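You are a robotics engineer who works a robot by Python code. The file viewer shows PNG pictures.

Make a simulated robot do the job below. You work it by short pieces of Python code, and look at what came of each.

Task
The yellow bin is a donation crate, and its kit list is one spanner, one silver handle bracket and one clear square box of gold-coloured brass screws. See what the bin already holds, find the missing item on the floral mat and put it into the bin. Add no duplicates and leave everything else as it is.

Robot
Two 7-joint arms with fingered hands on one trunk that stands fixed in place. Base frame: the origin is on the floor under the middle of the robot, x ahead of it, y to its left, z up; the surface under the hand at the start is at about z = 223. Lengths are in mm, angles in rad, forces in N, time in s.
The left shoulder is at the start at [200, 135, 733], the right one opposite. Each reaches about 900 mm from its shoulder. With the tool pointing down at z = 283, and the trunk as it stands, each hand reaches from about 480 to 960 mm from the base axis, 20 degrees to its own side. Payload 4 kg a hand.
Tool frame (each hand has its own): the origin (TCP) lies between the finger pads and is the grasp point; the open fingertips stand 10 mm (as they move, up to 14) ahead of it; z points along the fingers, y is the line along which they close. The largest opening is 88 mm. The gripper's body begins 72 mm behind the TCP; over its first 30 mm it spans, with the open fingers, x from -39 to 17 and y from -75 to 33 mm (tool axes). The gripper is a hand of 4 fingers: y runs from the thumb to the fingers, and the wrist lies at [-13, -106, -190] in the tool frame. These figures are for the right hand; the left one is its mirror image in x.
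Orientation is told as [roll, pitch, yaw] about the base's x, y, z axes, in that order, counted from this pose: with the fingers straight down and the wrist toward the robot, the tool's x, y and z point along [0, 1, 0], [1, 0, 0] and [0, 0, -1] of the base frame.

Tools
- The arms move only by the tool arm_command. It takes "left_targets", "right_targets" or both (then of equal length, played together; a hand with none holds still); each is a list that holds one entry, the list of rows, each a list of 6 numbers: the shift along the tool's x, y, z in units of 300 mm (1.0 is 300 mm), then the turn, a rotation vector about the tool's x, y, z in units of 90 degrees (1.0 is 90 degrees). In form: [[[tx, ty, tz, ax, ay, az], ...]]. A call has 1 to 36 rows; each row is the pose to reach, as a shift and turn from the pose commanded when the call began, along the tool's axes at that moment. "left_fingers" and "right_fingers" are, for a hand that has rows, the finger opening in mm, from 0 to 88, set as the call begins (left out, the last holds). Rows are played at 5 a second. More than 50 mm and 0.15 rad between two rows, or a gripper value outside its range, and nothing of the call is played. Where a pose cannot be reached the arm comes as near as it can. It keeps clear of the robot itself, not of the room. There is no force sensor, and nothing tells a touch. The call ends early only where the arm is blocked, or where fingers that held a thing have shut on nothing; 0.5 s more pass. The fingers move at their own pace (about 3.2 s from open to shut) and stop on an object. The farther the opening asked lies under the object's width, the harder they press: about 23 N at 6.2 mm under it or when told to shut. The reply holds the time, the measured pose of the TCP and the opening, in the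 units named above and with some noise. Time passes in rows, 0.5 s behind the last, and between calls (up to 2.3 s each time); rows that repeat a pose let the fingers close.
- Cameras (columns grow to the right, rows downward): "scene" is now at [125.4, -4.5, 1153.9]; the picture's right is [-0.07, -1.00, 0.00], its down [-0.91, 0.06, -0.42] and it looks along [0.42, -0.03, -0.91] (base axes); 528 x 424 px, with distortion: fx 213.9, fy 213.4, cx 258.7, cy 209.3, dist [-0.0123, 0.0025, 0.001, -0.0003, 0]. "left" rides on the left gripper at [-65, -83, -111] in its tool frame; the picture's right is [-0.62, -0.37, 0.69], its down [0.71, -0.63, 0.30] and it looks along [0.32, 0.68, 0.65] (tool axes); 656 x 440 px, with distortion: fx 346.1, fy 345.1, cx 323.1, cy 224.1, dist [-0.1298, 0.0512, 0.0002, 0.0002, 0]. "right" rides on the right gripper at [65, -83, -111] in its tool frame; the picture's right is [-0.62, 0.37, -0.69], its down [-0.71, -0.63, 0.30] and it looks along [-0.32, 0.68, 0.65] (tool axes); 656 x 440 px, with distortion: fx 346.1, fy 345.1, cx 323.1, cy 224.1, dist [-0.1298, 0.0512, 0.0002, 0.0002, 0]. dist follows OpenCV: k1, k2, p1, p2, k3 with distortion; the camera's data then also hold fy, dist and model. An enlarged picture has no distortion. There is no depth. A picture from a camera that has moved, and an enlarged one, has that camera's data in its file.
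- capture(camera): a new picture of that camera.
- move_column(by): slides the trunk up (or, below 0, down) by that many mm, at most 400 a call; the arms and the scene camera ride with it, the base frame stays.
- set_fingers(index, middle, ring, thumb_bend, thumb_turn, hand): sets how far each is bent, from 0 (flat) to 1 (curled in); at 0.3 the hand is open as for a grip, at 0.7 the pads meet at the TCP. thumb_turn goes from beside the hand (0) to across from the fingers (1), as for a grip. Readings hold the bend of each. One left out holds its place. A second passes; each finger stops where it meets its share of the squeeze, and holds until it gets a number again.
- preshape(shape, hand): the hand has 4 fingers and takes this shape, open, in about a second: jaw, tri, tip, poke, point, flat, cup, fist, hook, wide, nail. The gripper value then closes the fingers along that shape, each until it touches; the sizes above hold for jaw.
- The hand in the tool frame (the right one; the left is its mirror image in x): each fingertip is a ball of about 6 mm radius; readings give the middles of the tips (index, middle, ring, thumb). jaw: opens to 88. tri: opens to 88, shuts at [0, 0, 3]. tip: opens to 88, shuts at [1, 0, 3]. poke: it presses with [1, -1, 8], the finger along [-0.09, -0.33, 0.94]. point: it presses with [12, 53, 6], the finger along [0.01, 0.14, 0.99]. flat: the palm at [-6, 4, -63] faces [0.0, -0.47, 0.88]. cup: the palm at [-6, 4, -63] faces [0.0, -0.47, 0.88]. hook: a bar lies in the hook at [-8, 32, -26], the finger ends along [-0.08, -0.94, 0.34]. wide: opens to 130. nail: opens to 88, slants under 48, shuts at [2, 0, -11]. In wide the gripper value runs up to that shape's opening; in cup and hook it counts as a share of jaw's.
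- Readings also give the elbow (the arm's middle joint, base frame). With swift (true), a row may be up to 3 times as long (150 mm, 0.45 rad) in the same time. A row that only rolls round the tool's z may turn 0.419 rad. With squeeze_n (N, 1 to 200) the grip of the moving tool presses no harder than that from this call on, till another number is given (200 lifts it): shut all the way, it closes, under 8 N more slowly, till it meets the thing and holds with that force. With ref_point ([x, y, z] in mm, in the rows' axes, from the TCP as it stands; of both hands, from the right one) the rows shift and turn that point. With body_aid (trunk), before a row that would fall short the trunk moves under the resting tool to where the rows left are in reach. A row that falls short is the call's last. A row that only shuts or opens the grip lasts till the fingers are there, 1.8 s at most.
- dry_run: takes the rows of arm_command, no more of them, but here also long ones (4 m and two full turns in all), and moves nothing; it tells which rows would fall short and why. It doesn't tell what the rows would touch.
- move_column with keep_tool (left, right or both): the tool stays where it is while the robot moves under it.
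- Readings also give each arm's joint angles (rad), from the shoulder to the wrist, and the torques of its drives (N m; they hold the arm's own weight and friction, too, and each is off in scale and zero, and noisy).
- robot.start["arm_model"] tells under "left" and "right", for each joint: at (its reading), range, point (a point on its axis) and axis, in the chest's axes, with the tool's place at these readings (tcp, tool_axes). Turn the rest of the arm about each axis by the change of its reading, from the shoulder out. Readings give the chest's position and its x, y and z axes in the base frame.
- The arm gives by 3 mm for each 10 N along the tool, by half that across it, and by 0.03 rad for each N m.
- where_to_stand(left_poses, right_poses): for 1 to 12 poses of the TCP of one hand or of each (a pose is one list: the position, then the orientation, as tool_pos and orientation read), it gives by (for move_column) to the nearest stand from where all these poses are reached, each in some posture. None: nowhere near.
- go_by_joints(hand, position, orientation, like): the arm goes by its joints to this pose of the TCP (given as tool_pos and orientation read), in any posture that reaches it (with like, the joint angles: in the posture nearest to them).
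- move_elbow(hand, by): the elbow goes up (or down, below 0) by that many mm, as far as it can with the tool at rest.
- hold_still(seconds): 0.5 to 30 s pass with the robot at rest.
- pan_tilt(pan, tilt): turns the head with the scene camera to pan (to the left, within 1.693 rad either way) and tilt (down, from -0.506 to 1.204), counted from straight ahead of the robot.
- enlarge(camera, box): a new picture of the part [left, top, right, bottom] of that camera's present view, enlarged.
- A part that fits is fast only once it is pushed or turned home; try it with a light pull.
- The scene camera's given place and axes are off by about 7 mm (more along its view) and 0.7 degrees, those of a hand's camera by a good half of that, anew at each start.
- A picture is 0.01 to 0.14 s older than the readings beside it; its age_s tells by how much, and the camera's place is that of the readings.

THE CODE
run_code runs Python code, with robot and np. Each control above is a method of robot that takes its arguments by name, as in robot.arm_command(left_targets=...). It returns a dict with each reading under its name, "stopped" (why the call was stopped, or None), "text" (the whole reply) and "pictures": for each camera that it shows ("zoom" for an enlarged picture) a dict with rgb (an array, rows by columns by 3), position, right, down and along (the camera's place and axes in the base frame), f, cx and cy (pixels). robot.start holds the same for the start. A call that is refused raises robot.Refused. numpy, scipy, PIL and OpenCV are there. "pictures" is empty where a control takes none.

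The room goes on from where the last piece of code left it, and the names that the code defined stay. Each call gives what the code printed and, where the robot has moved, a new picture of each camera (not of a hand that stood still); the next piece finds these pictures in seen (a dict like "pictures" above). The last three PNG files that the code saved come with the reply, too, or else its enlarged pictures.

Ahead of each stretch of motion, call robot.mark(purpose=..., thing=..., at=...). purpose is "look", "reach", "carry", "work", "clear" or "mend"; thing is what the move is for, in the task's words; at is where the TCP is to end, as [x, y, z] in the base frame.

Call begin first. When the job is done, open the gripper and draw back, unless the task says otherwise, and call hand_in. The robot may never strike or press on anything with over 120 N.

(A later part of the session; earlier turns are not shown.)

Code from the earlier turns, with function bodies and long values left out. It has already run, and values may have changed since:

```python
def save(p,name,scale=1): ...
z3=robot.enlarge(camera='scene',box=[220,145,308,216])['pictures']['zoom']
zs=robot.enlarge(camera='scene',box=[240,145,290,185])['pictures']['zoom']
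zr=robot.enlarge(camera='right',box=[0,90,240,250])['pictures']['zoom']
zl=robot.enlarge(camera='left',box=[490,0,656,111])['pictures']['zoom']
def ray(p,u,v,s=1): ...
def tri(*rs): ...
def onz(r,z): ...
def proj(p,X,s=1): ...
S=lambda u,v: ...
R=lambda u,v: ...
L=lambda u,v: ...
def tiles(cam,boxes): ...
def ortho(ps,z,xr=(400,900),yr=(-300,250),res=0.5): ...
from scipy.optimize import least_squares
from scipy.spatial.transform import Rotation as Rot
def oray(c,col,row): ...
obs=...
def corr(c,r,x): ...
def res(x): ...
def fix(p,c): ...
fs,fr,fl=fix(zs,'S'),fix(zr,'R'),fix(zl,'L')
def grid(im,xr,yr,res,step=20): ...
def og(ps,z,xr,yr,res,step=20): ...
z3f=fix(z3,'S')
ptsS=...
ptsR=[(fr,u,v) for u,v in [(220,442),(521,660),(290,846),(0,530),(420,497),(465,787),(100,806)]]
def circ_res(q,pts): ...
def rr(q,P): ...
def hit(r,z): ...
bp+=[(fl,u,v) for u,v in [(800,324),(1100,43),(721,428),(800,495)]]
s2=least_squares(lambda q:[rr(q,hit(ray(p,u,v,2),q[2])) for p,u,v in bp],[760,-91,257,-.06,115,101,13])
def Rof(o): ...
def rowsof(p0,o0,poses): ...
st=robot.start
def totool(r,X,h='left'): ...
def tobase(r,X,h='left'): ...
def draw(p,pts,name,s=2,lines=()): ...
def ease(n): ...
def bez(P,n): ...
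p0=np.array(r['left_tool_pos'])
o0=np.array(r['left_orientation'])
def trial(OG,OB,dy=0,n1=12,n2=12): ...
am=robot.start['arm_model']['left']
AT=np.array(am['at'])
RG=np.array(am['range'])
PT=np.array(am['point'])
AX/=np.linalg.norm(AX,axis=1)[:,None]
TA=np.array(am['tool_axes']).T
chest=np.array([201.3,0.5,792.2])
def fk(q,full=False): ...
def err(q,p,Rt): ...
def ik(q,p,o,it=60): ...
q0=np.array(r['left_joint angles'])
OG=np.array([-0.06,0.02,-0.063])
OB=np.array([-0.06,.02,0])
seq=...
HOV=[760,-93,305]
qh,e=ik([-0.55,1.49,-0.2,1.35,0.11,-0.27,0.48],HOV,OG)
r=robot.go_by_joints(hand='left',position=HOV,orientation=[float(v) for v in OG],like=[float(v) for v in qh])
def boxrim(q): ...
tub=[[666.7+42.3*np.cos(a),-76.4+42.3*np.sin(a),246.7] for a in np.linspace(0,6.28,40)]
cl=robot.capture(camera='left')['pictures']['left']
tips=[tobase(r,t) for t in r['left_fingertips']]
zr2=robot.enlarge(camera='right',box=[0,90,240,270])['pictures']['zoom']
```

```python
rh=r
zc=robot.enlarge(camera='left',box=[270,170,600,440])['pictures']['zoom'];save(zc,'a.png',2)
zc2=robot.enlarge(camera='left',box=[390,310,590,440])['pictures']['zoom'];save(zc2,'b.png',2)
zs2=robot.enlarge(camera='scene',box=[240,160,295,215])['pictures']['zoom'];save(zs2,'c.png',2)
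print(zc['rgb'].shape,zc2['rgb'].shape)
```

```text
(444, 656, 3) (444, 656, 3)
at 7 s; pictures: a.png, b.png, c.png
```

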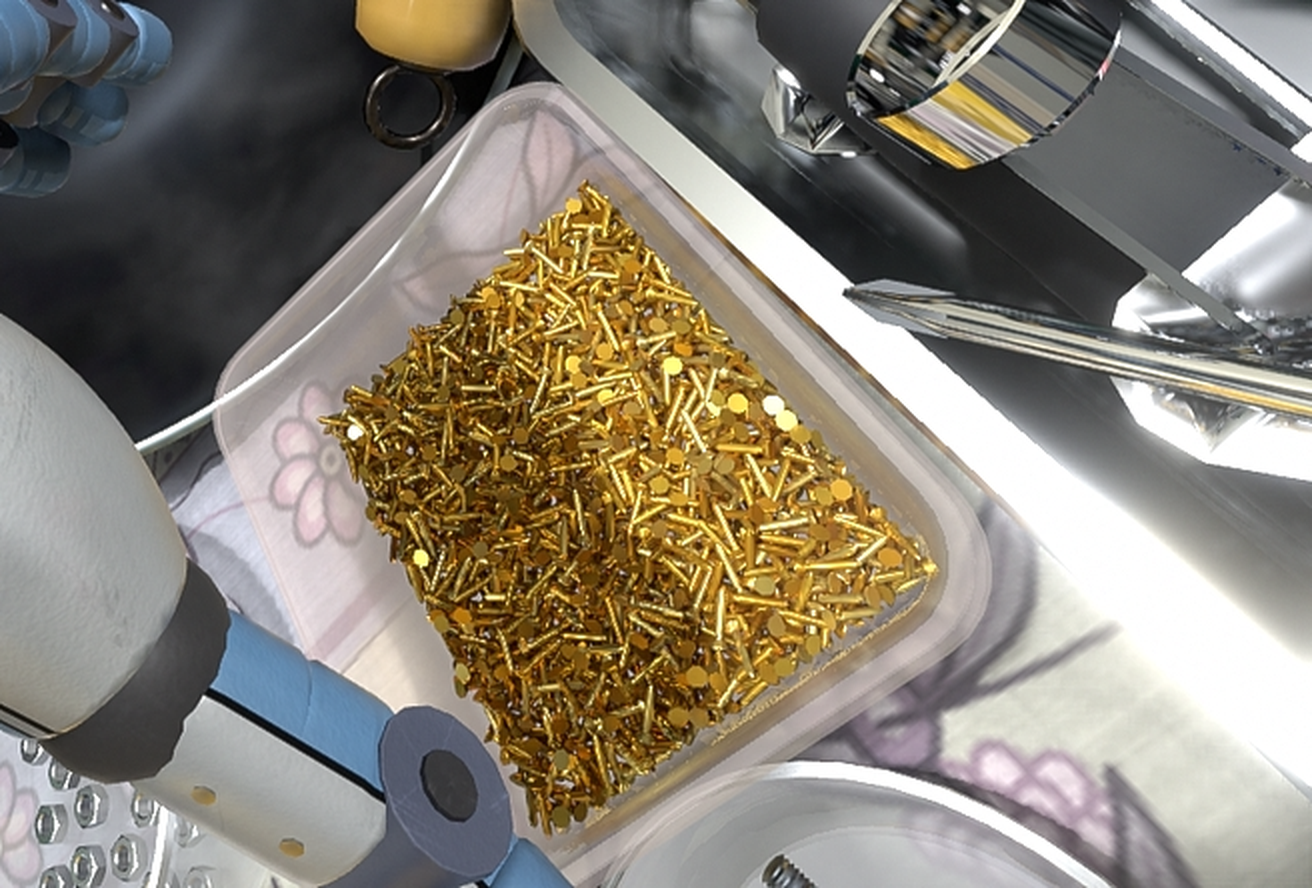

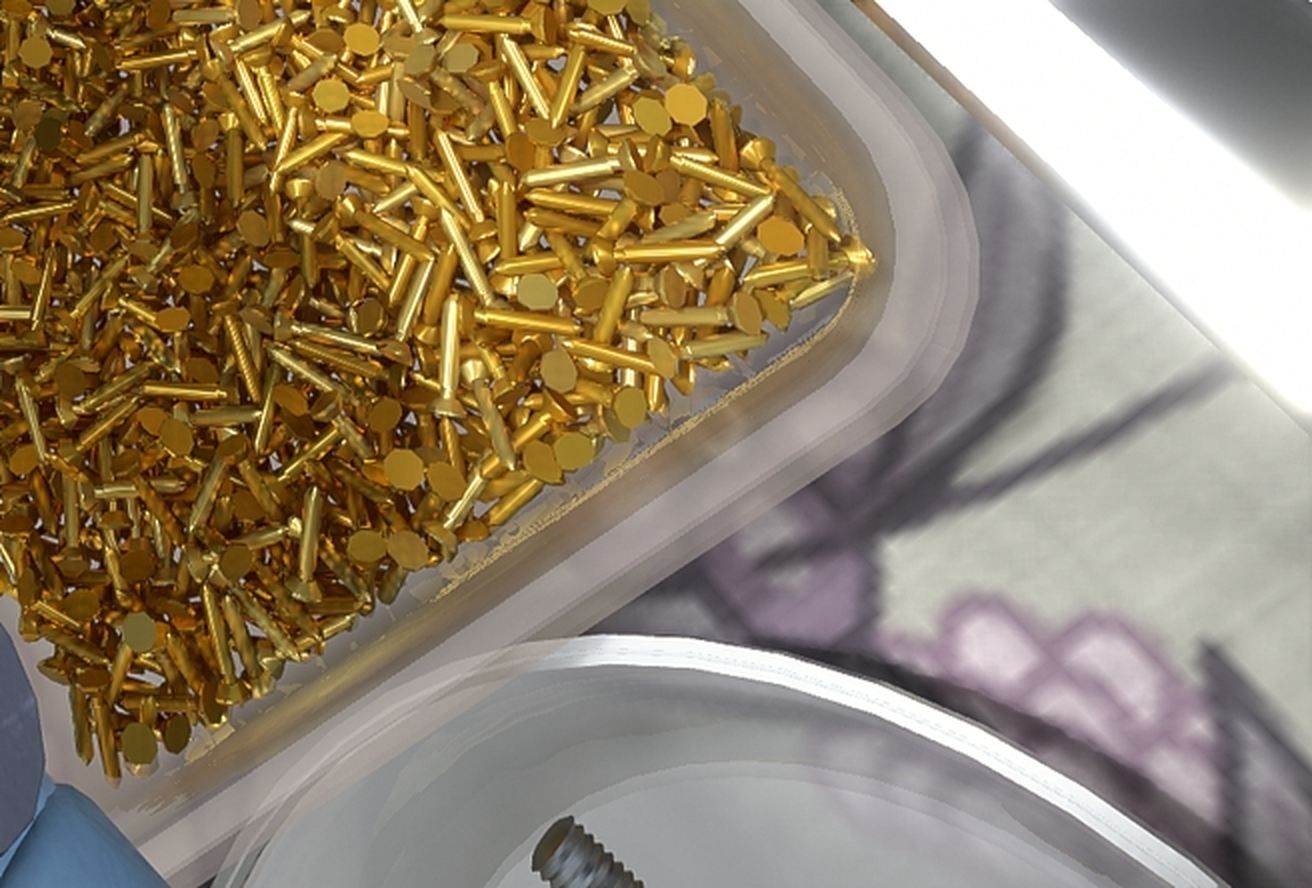

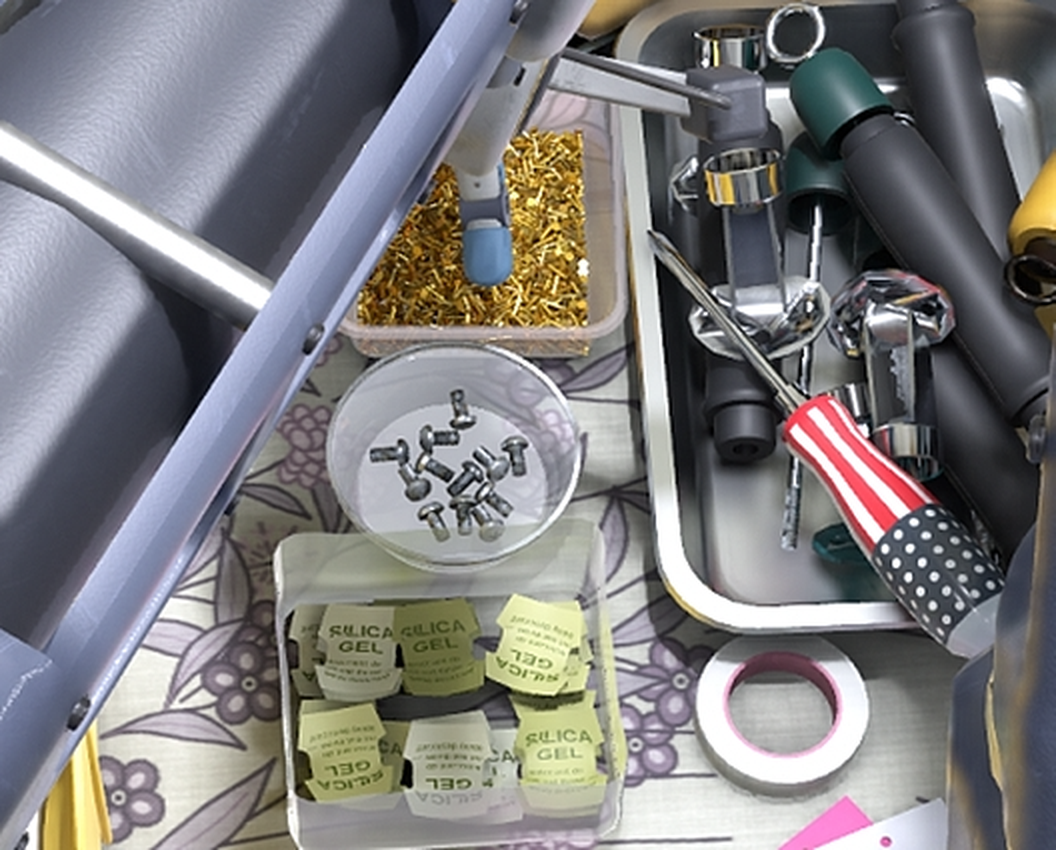

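```python
views={'S':(zs,0),'R':(zr,1),'L':(zl,2),'C':(zc,2),'R2':(zr2,1),'S2':(zs2,0)}
VK=list(views)
def camR(p): return np.array([p['right'],p['down'],p['along']]).T
def loc(p,u,v,s=2): return camR(p).T@ray(p,u,v,s)[1]
def Cr(u,v): return ray(zc,u,v,2)
def Cfull(u,v): return (np.array(zc['position']),camR(zc)@loc(cl,u,v))
def C2r(u,v): return (np.array(zc['position']),camR(zc)@loc(zc2,u,v))
obs2=[(pl,dict(o)) for pl,o in obs]
obs2[3][1]['C']=Cr(331,459)
obs2[8][1].update(C=Cr(408,104),R2=ray(zr2,901,423,2))
obs2[9][1].update(C=Cr(845,290),S2=ray(zs2,649,231,2))
obs2[11][1].update(C=Cr(780,412),R2=ray(zr2,677,638,2),S2=ray(zs2,584,267,2))
obs2[12][1].update(C=Cfull(947,181),R2=ray(zr2,1076,650,2),S2=ray(zs2,795,34,2))
obs2[0][1].update(R2=ray(zr2,85,332,2))
obs2.append((0,{'S':S(667,603),'R':R(694,659),'C':Cr(841,489)}))
obs2.append((0,{'S':S(489,726),'R':R(186,545),'C':Cr(775,868),'R2':ray(zr2,200,580,2),'S2':ray(zs2,457,391,2)}))
def tag(p): return 'S' if p is fs or p is z3f else 'R' if p is fr else 'L'
raw={id(fs):zs,id(z3f):z3,id(fr):zr,id(fl):zl}
BP=[(tag(p),ray(raw[id(p)],u,v,2)) for p,u,v in bp]
BP+=[('C',Cr(u,v)) for u,v in [(300,292),(450,145),(545,83),(600,118),(700,225),(900,440),(990,570),(940,660),(820,738),(214,400),(250,520),(300,640)]]
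BP+=[('C',C2r(u,v)) for u,v in [(620,610),(880,437),(979,260)]]
TP=[(tag(p),ray(raw[id(p)],u,v,2)) for p,u,v in ptsS+ptsR]+[('C',C2r(u,v)) for u,v in [(620,650),(800,675),(1000,750),(1190,870),(450,680),(330,750)]]
TP+=[('S2',ray(zs2,u,v,2)) for u,v in [(328,452),(584,452),(456,344),(460,568)]]
# fingertips seen in own cameras (camera-fixed constraints)
FT=[('C',Cfull(553,359),tobase(rh,rh['left_fingertips'][0])),('C',Cfull(522,403),tobase(rh,rh['left_fingertips'][1])),
    ('L',(np.array(zl['position']),camR(zl)@loc(st['pictures']['left'],616,426)),tobase(st,st['left_fingertips'][0])),
    ('L',(np.array(zl['position']),camR(zl)@loc(st['pictures']['left'],804,818)),tobase(st,st['left_fingertips'][3])),
    ('R',(np.array(zr['position']),camR(zr)@loc(st['pictures']['right'],679,428)),tobase(st,st['right_fingertips'][0],'right')),
    ('R',(np.array(zr['position']),camR(zr)@loc(st['pictures']['right'],512,782)),tobase(st,st['right_fingertips'][3],'right')),
    ('R2',ray(zr2,445,530,2),tobase(rh,rh['left_fingertips'][3])),('S2',ray(zs2,488,266,2),tobase(rh,rh['left_fingertips'][3]))]
def vcorr(x):
    out={}
    for j,k in enumerate(VK):
        p,i=views[k];M=camR(p)
        out[k]=(M@x[6*i:6*i+3]+x[18+6*j:21+6*j],Rot.from_rotvec(M@x[6*i+3:6*i+6]+x[21+6*j:24+6*j]).as_matrix())
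    return out
N0=18+6*len(VK)
def res2(x):
    vc=vcorr(x);cr=lambda k,r_:(r_[0]+vc[k][0],vc[k][1]@r_[1]);out=[]
    for i,(a,b) in enumerate([(6,.012),(3,.006),(3,.006)]): out+=list(x[6*i:6*i+3]/a)+list(x[6*i+3:6*i+6]/b)
    for j in range(len(VK)): out+=list(x[18+6*j:21+6*j]/.8)+list(x[21+6*j:24+6*j]/.0015)
    zm=x[N0];bq=x[N0+1:N0+8];tq=x[N0+8:N0+12];out.append((zm-223)/2)
    for k,(pl,o) in enumerate(obs2):
        X=x[N0+12+3*k:N0+15+3*k]
        if pl: out.append((X[2]-zm)/.5)
        for c,r_ in o.items():
            a,d=cr(c,r_);out+=list(np.cross(X-a,d)/.5)
    for c,r_ in BP: out.append(rr(bq,hit(cr(c,r_),bq[2]))/.6)
    for c,r_ in TP: out.append((np.linalg.norm(hit(cr(c,r_),tq[2])[:2]-tq[:2])-tq[3])/.6)
    for c,r_,X in FT:
        a,d=cr(c,r_);out+=list(np.cross(X-a,d)/1.)
    return np.array(out)
x0=np.concatenate([np.zeros(N0),[223],s2.x,[666.7,-76.4,247,42]]+[onz(list(o.values())[-1],230) for _,o in obs2])
sol2=least_squares(res2,x0,x_scale='jac',loss='soft_l1');x2=sol2.x
cov=np.linalg.inv(sol2.jac.T@sol2.jac);sd=np.sqrt(np.diag(cov))
print(sol2.cost);print(x2[:N0].reshape(-1,6).round(4));print('mat',x2[N0].round(1),'\nbox',x2[N0+1:N0+8].round(3),sd[N0+1:N0+8].round(2),'\ntub',x2[N0+8:N0+12].round(1),sd[N0+8:N0+12].round(2))
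print(x2[N0+12:].reshape(-1,3).round(1))
BQ=x2[N0+1:N0+8];TQ=x2[N0+8:N0+12]
def fix2(p,c):
    i='SRL'.index(c);q=dict(p);M=camR(p);Rm=Rot.from_rotvec(M@x2[6*i+3:6*i+6])
    q['position']=np.array(p['position'])+M@x2[6*i:6*i+3]
    for k in('right','down','along'):q[k]=Rm.apply(np.array(p[k]))
    return q
tub=[[TQ[0]+TQ[3]*np.cos(a),TQ[1]+TQ[3]*np.sin(a),TQ[2]] for a in np.linspace(0,6.28,40)]
draw(fix2(cl,'L'),tips+[t-[0,0,62] for t in tips],'a.png',2,[boxrim(BQ),tub])
```

```text
235.18779370531243
[[ 0.8183  0.5345  6.8601 -0.0146  0.0097 -0.0004]
 [ 0.5056  0.7469 -2.1017  0.0062 -0.0069 -0.0024]
 [-0.9812 -0.722   5.2286 -0.0036  0.0063  0.0048]
 [ 0.0159 -0.0381  0.044  -0.0002  0.0001  0.0002]
 [ 0.035   0.1049  0.1728  0.0001 -0.0003 -0.0005]
 [ 0.3745  0.2288 -0.3271  0.0006  0.0006 -0.0002]
 [-0.1629 -0.1324  0.2689 -0.0005 -0.0001  0.0002]
 [-0.1402 -0.1245 -0.0801  0.0001  0.0004  0.001 ]
 [ 0.008   0.022  -0.1222  0.0001  0.     -0.0003]]
mat 223.8 
box [756.522 -88.967 258.229  -0.068 113.174 102.593  15.003] [1.26 0.68 1.33 0.01 0.56 0.55 0.7 ] 
tub [662.4 -75.2 251.   41.9] [1.13 0.71 1.5  0.21]
[[ 703.3   14.   223.5]
 [ 719.9  152.7  223.8]
 [ 793.7   97.6  223.9]
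 [ 801.6  -44.2  224.1]
 [ 523.6 -204.3  223.8]
 [ 741.7   16.8  223.5]
 [ 773.8  135.5  223.8]
 [ 774.9  183.   223.7]
 [ 836.  -117.1  246.6]
 [ 738.  -147.3  259.1]
 [ 770.5 -105.   235.9]
 [ 738.8 -126.3  237.6]
 [ 804.3 -203.4  274.7]
 [ 814.    39.1  231. ]
 [ 802.3   65.8  230.4]
 [ 768.1  196.7  245.9]
 [ 615.3  194.1  347. ]
 [ 725.1 -124.1  235.2]
 [ 654.2  -73.1  300.6]]
at 7 s; pictures: a.png
```

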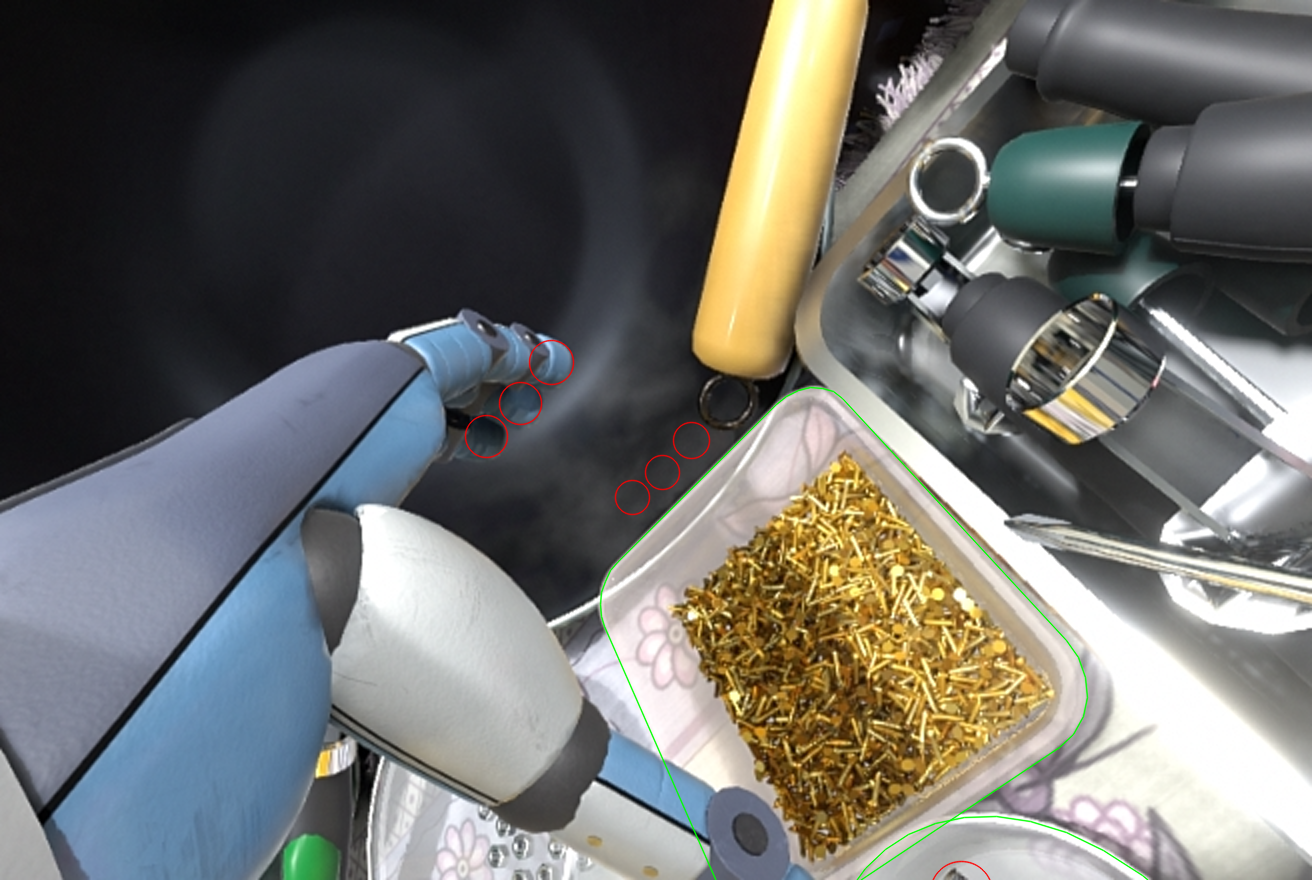

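```python
obs2[-1]=(0,{'S':S(489,726),'R':R(407,591),'C':Cr(775,868),'R2':ray(zr2,386,613,2),'S2':ray(zs2,457,391,2)})
x0=x2.copy();x0[-3:]=[700,-80,228]
sol2=least_squares(res2,x0,x_scale='jac',loss='soft_l1');x2=sol2.x
cov=np.linalg.inv(sol2.jac.T@sol2.jac);sd=np.sqrt(np.diag(cov))
print(sol2.cost);print(x2[:N0].reshape(-1,6).round(4));print('mat',x2[N0].round(1),'\nbox',x2[N0+1:N0+8].round(3),sd[N0+1:N0+8].round(2),'\ntub',x2[N0+8:N0+12].round(1),sd[N0+8:N0+12].round(2))
print(x2[N0+12:].reshape(-1,3).round(1));print(sol2.fun[-24:].reshape(-1,3).round(1))
BQ=x2[N0+1:N0+8];TQ=x2[N0+8:N0+12]
Rb=Rot.from_euler('z',BQ[3]);print('tub in box frame',Rb.inv().apply(TQ[:3]-BQ[:3]),'ring',Rb.inv().apply(x2[N0+12+24:N0+15+24]-BQ[:3]))
```

```text
49.70514541486025
[[ 4.9825  1.9385  5.9615 -0.0133  0.0059 -0.0006]
 [-0.046  -0.1914 -4.6174  0.0047 -0.0031 -0.0031]
 [-0.7046 -1.0808  5.8221 -0.0045  0.0048  0.005 ]
 [-0.0976 -0.0029  0.0308 -0.0001  0.0001  0.0002]
 [ 0.1551 -0.0393 -0.0178 -0.0001 -0.0004 -0.0003]
 [ 0.1039  0.2886 -0.1059  0.0003  0.0006 -0.0002]
 [ 0.0776 -0.2446  0.0486 -0.0002 -0.0002  0.0001]
 [-0.2831  0.1103  0.1389  0.0002  0.0004  0.0007]
 [ 0.0945 -0.0654 -0.114   0.      0.0001 -0.0003]]
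mat 223.4 
box [757.475 -88.863 257.286  -0.065 113.598 102.96   15.064] [1.25 0.71 1.31 0.01 0.57 0.57 0.71] 
tub [663.  -75.2 250.1  42. ] [1.12 0.72 1.46 0.2 ]
[[ 703.7   14.5  223.2]
 [ 720.4  153.3  223.4]
 [ 794.4   98.1  223.5]
 [ 802.5  -43.9  223.5]
 [ 523.3 -204.4  223.5]
 [ 742.3   17.3  223.1]
 [ 774.5  136.1  223.4]
 [ 775.5  183.7  223.4]
 [ 837.4 -117.   245.4]
 [ 738.8 -147.4  258.4]
 [ 771.4 -104.9  235.1]
 [ 739.4 -126.2  237.1]
 [ 805.8 -203.8  273.1]
 [ 814.9   39.5  230.4]
 [ 803.1   66.3  229.9]
 [ 768.2  197.3  246.4]
 [ 616.   194.4  345.7]
 [ 725.9 -124.1  234.1]
 [ 694.2  -78.7  235. ]]
[[-0.7 -0.3 -1.2]
 [-0.6  0.3 -0.7]
 [-0.1 -0.3 -0.2]
 [-0.6  0.8  0.3]
 [ 0.1 -1.1  0.7]
 [ 0.3  0.5 -0.2]
 [ 1.2  1.2  0.7]
 [ 0.5 -0.8  0.4]]
tub in box frame [-95.12590182   7.45563124  -7.14036681] ring [ 81.5658152  -22.84233876 -11.85410598]
at 7 s; pictures: none, as the robot has not moved
```

```python
cur=[np.array(r['left_tool_pos']),OG.copy()]
def go(poses,**kw):
    global r
    r=robot.arm_command(left_targets=rowsof(cur[0],cur[1],poses),**kw)
    cur[0],cur[1]=np.array(poses[-1][0],float),np.array(poses[-1][1],float)
    print('stopped',r['stopped'],'t',r['time'])
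    for k in ('left_tool_pos','left_orientation','left_grip_width','left_bend','left_fingertips','left_joint angles','left_joint torques'): print(k,r[k])
    print('tips',np.round([tobase(r,t) for t in r['left_fingertips']],1).tolist())
G=np.array([757,-90.5,242.7])
go([(p,OG) for p in bez([cur[0],[757,-90.5,285],G],7)])
def look(boxr=[0,120,200,254],boxs=[245,160,285,192]):
    global cl,zrr,zss
    cl=robot.capture(camera='left')['pictures']['left'];save(cl,'a.png',2)
    zrr=robot.enlarge(camera='right',box=boxr)['pictures']['zoom'];save(zrr,'b.png',2)
    zss=robot.enlarge(camera='scene',box=boxs)['pictures']['zoom'];save(zss,'c.png',2)
look()
```

```text
stopped None t 8.8
left_tool_pos [757.6, -91.5, 243.3]
left_orientation [-0.062, 0.022, -0.061]
left_grip_width 129.0
left_bend [0.13, 0.15, 0.12, 0.0, 1.0]
left_fingertips [[-5.5, 71.0, -11.6], [9.5, 71.0, -11.8], [23.0, 71.2, -14.2], [-0.4, -71.5, -13.0]]
left_joint angles [-0.569, 1.682, -0.264, 1.14, 0.168, -0.246, 0.459]
left_joint torques [0.07, -15.68, -1.77, -4.16, 0.08, -0.45, 0.09]
tips [[828.4, -100.6, 253.7], [829.3, -85.6, 252.9], [830.4, -72.1, 254.5], [686.6, -86.8, 257.9]]
at 9 s; pictures: scene, left, a.png, b.png, c.png
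```

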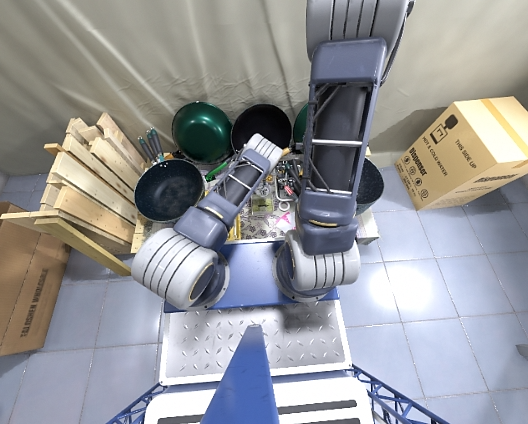

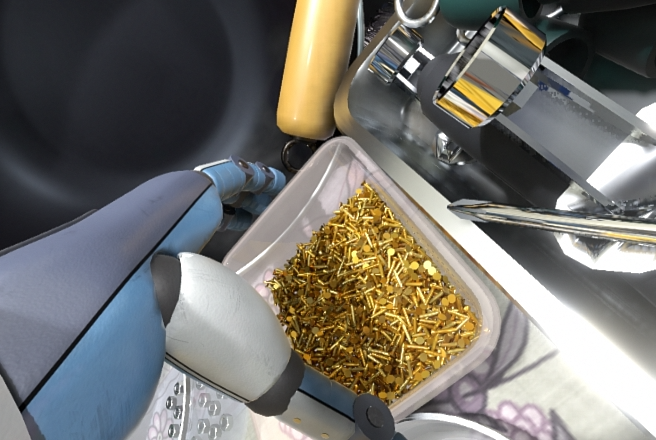

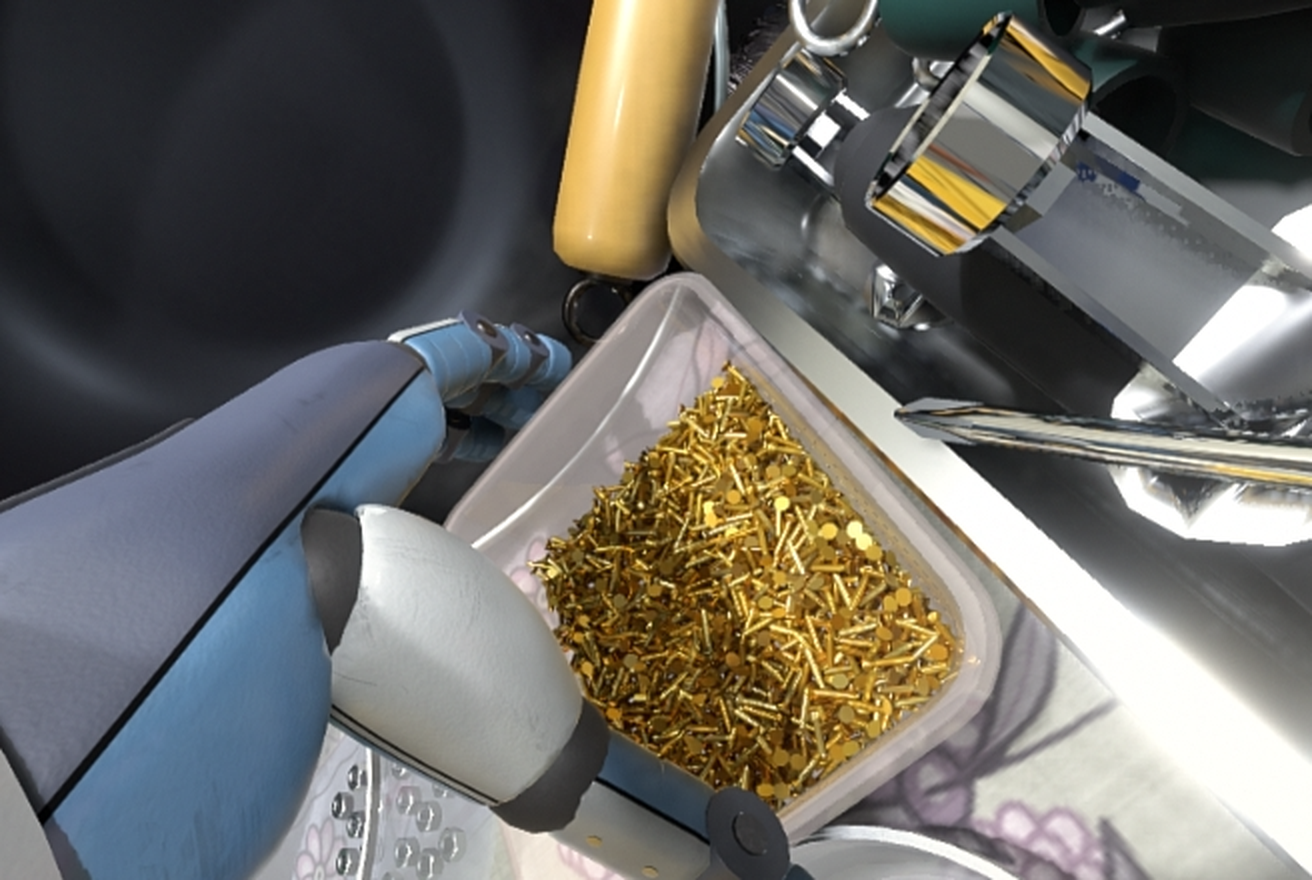

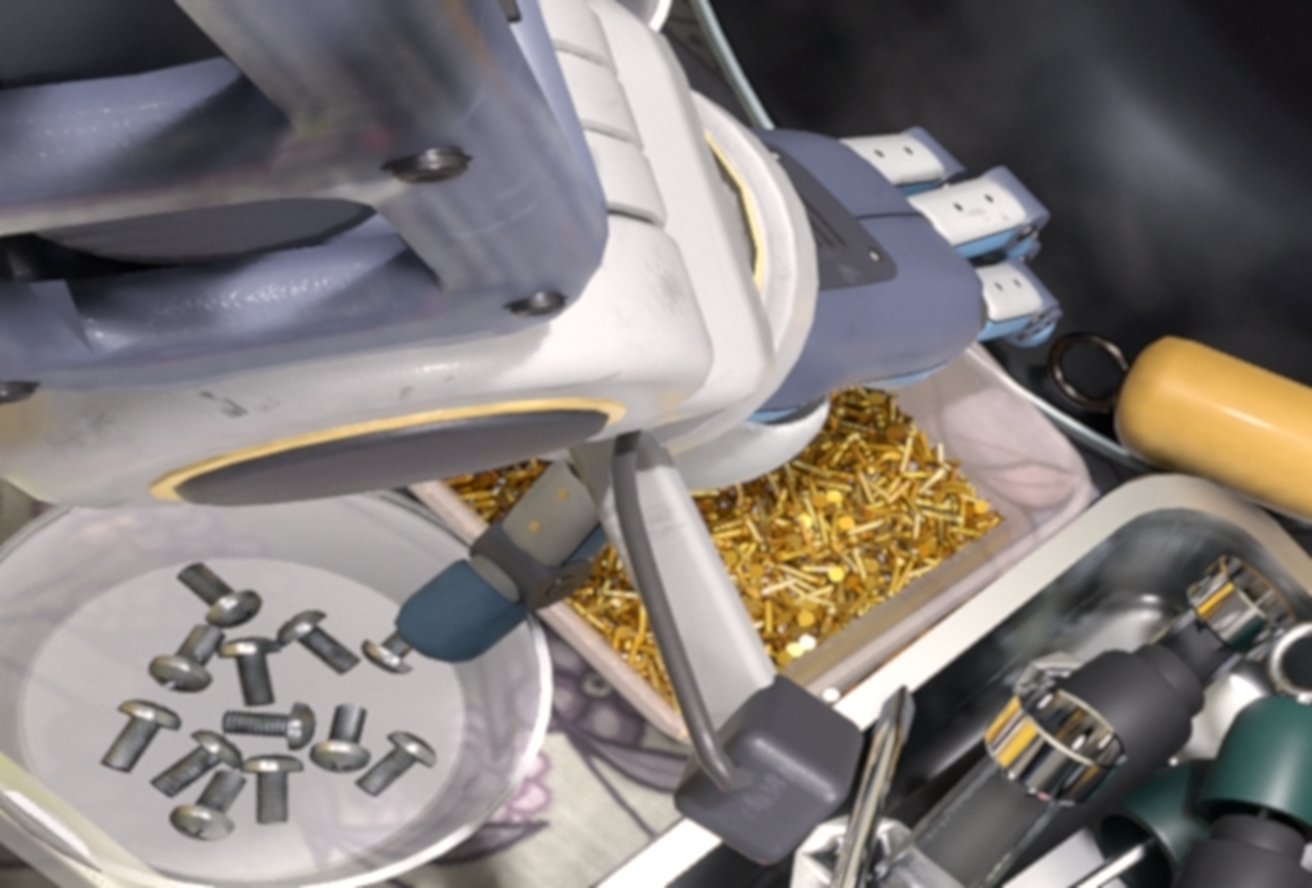

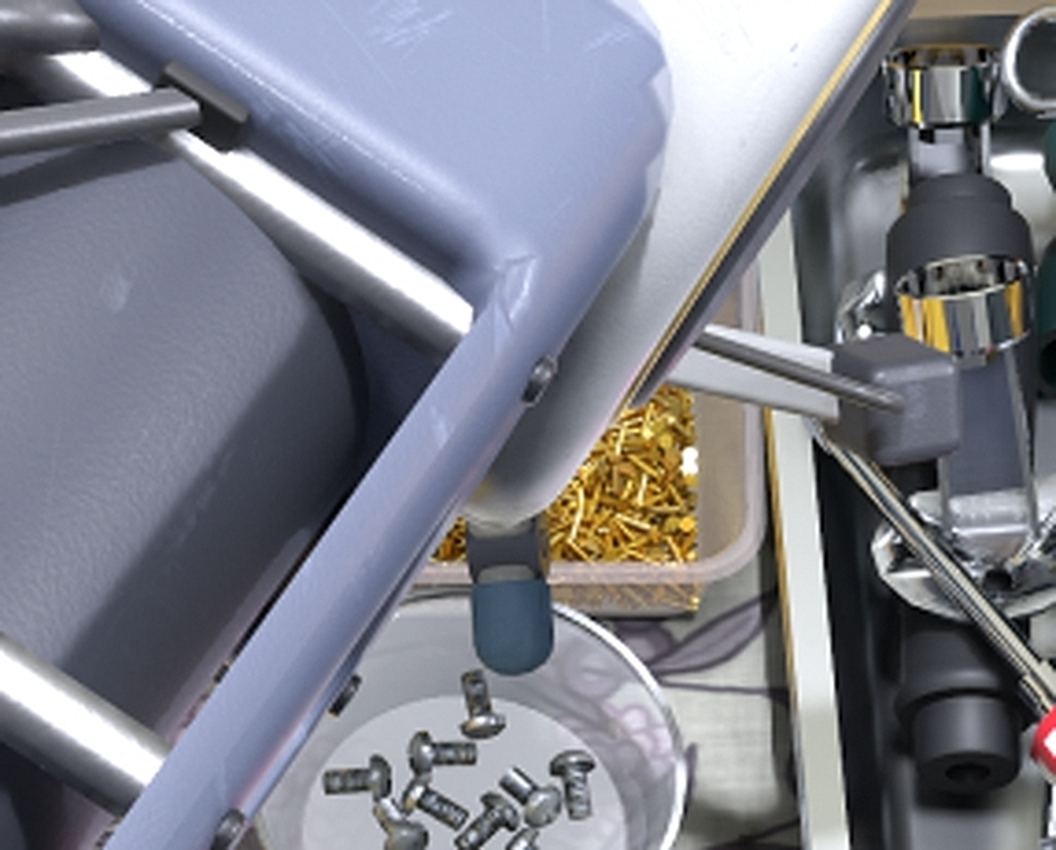

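```python
cl0,zrr0,zss0=cl,zrr,zss
go([(G,OG)],left_fingers=95,squeeze_n=18)
look()
```

```text
stopped None t 9.9
left_tool_pos [758.1, -92.4, 244.6]
left_orientation [-0.062, 0.02, -0.061]
left_grip_width 109.8
left_bend [0.23, 0.24, 0.23, 0.0, 1.0]
left_fingertips [[-4.9, 59.2, -3.9], [9.3, 59.3, -2.5], [23.0, 59.3, -4.0], [0.2, -63.7, -5.9]]
left_joint angles [-0.569, 1.681, -0.264, 1.141, 0.168, -0.246, 0.459]
left_joint torques [-0.12, -14.16, -1.66, -2.73, 0.0, -0.16, 0.08]
tips [[817.0, -100.7, 247.6], [817.9, -86.6, 245.3], [818.7, -72.9, 246.0], [694.7, -88.0, 251.7]]
at 10 s; pictures: scene, left, a.png, b.png, c.png
```

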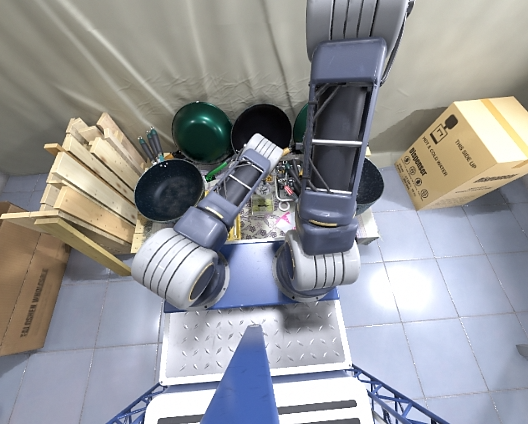

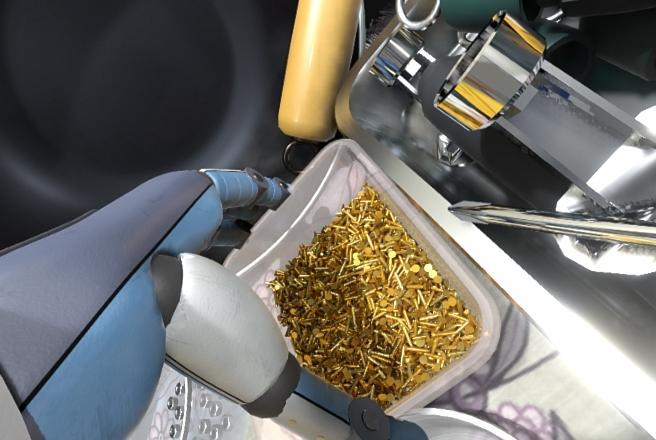

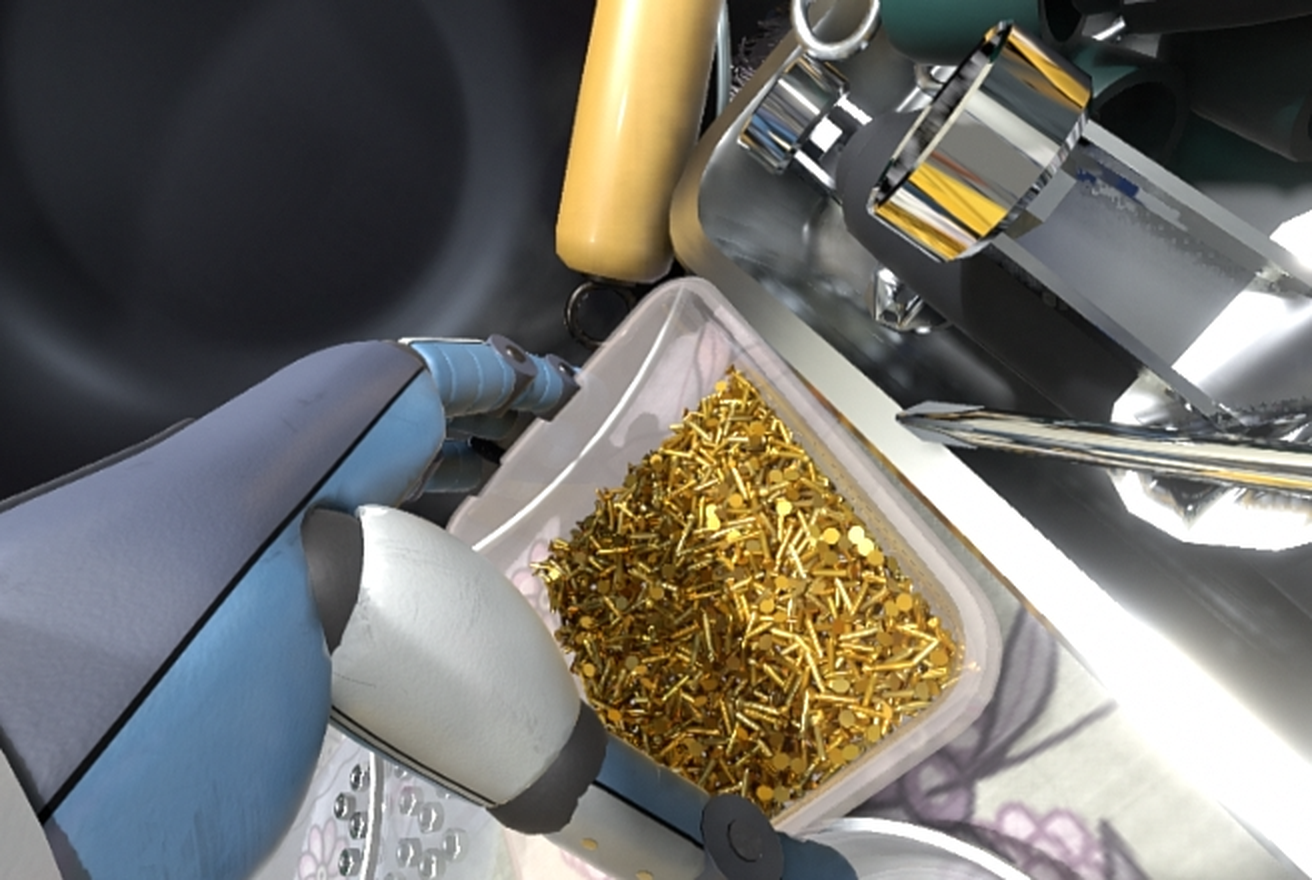

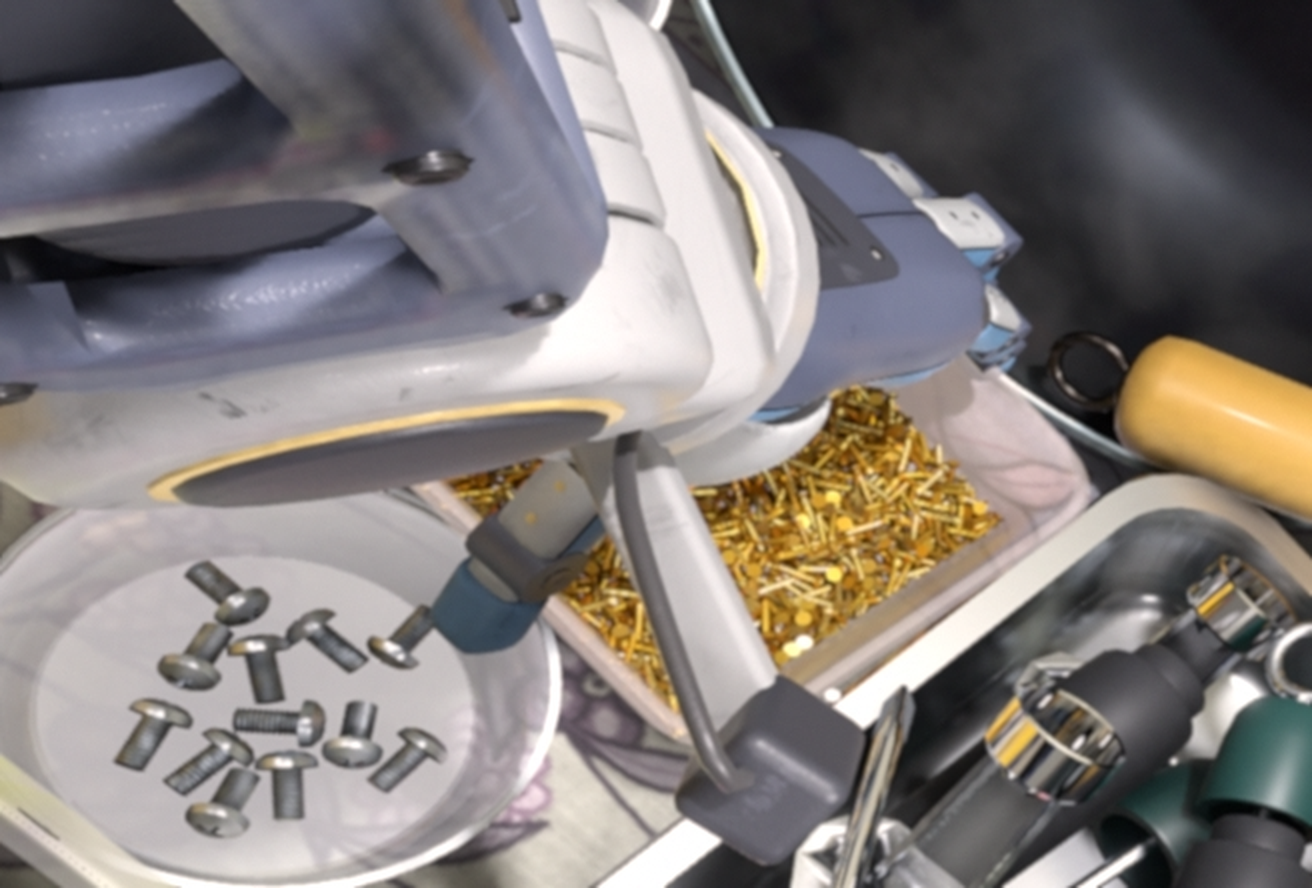

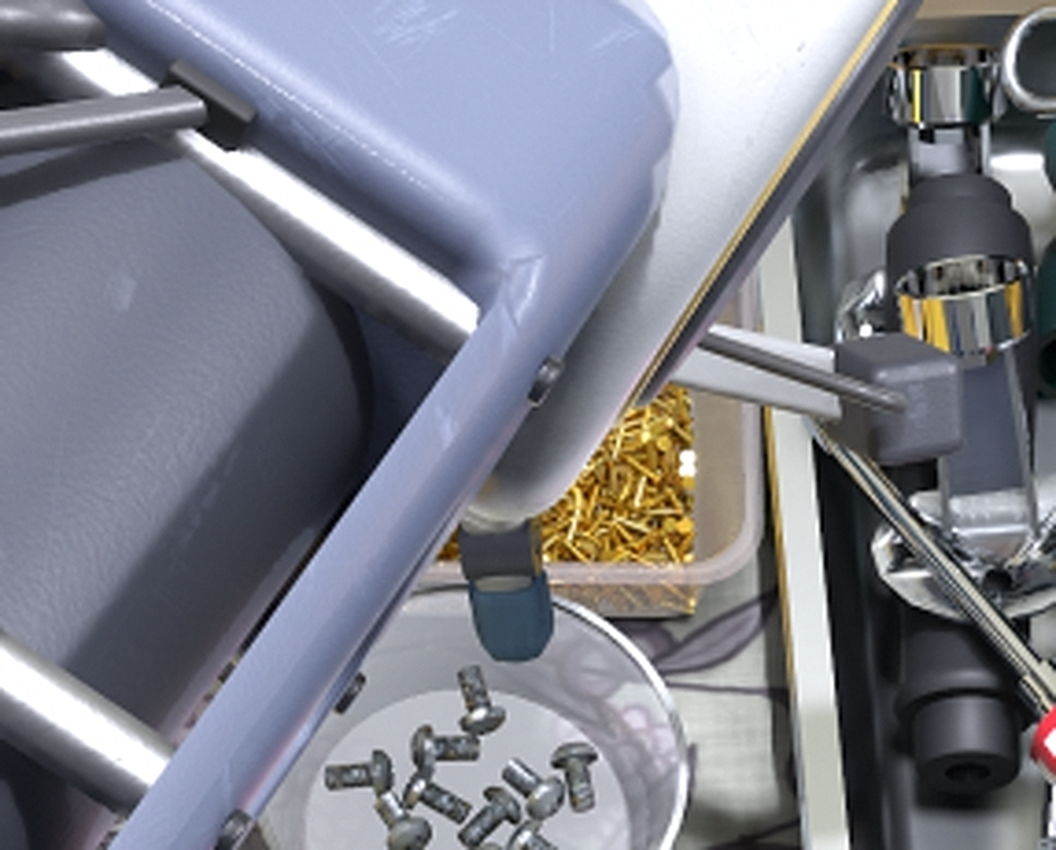

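```python
robot.mark(purpose='carry',thing='clear square box of brass screws',at=[527,133,247])
cl1,zrr1,zss1=cl,zrr,zss;r1=r
go([(G+[0,0,d],OG) for d in (2,5,8)])
look()
```

```text
stopped None t 11.4
left_tool_pos [758.2, -91.8, 248.7]
left_orientation [-0.061, 0.022, -0.062]
left_grip_width 106.3
left_bend [0.26, 0.26, 0.25, 0.0, 1.0]
left_fingertips [[-5.8, 56.0, -1.4], [9.4, 55.4, -0.6], [22.8, 57.3, -2.9], [0.4, -61.5, -5.0]]
left_joint angles [-0.567, 1.663, -0.258, 1.162, 0.162, -0.248, 0.457]
left_joint torques [1.03, -16.88, -1.39, -4.2, -0.09, -0.6, 0.07]
tips [[813.8, -101.0, 249.2], [814.1, -85.8, 247.5], [816.8, -72.5, 248.9], [697.0, -87.3, 255.0]]
at 12 s; pictures: scene, left, a.png, b.png, c.png
```

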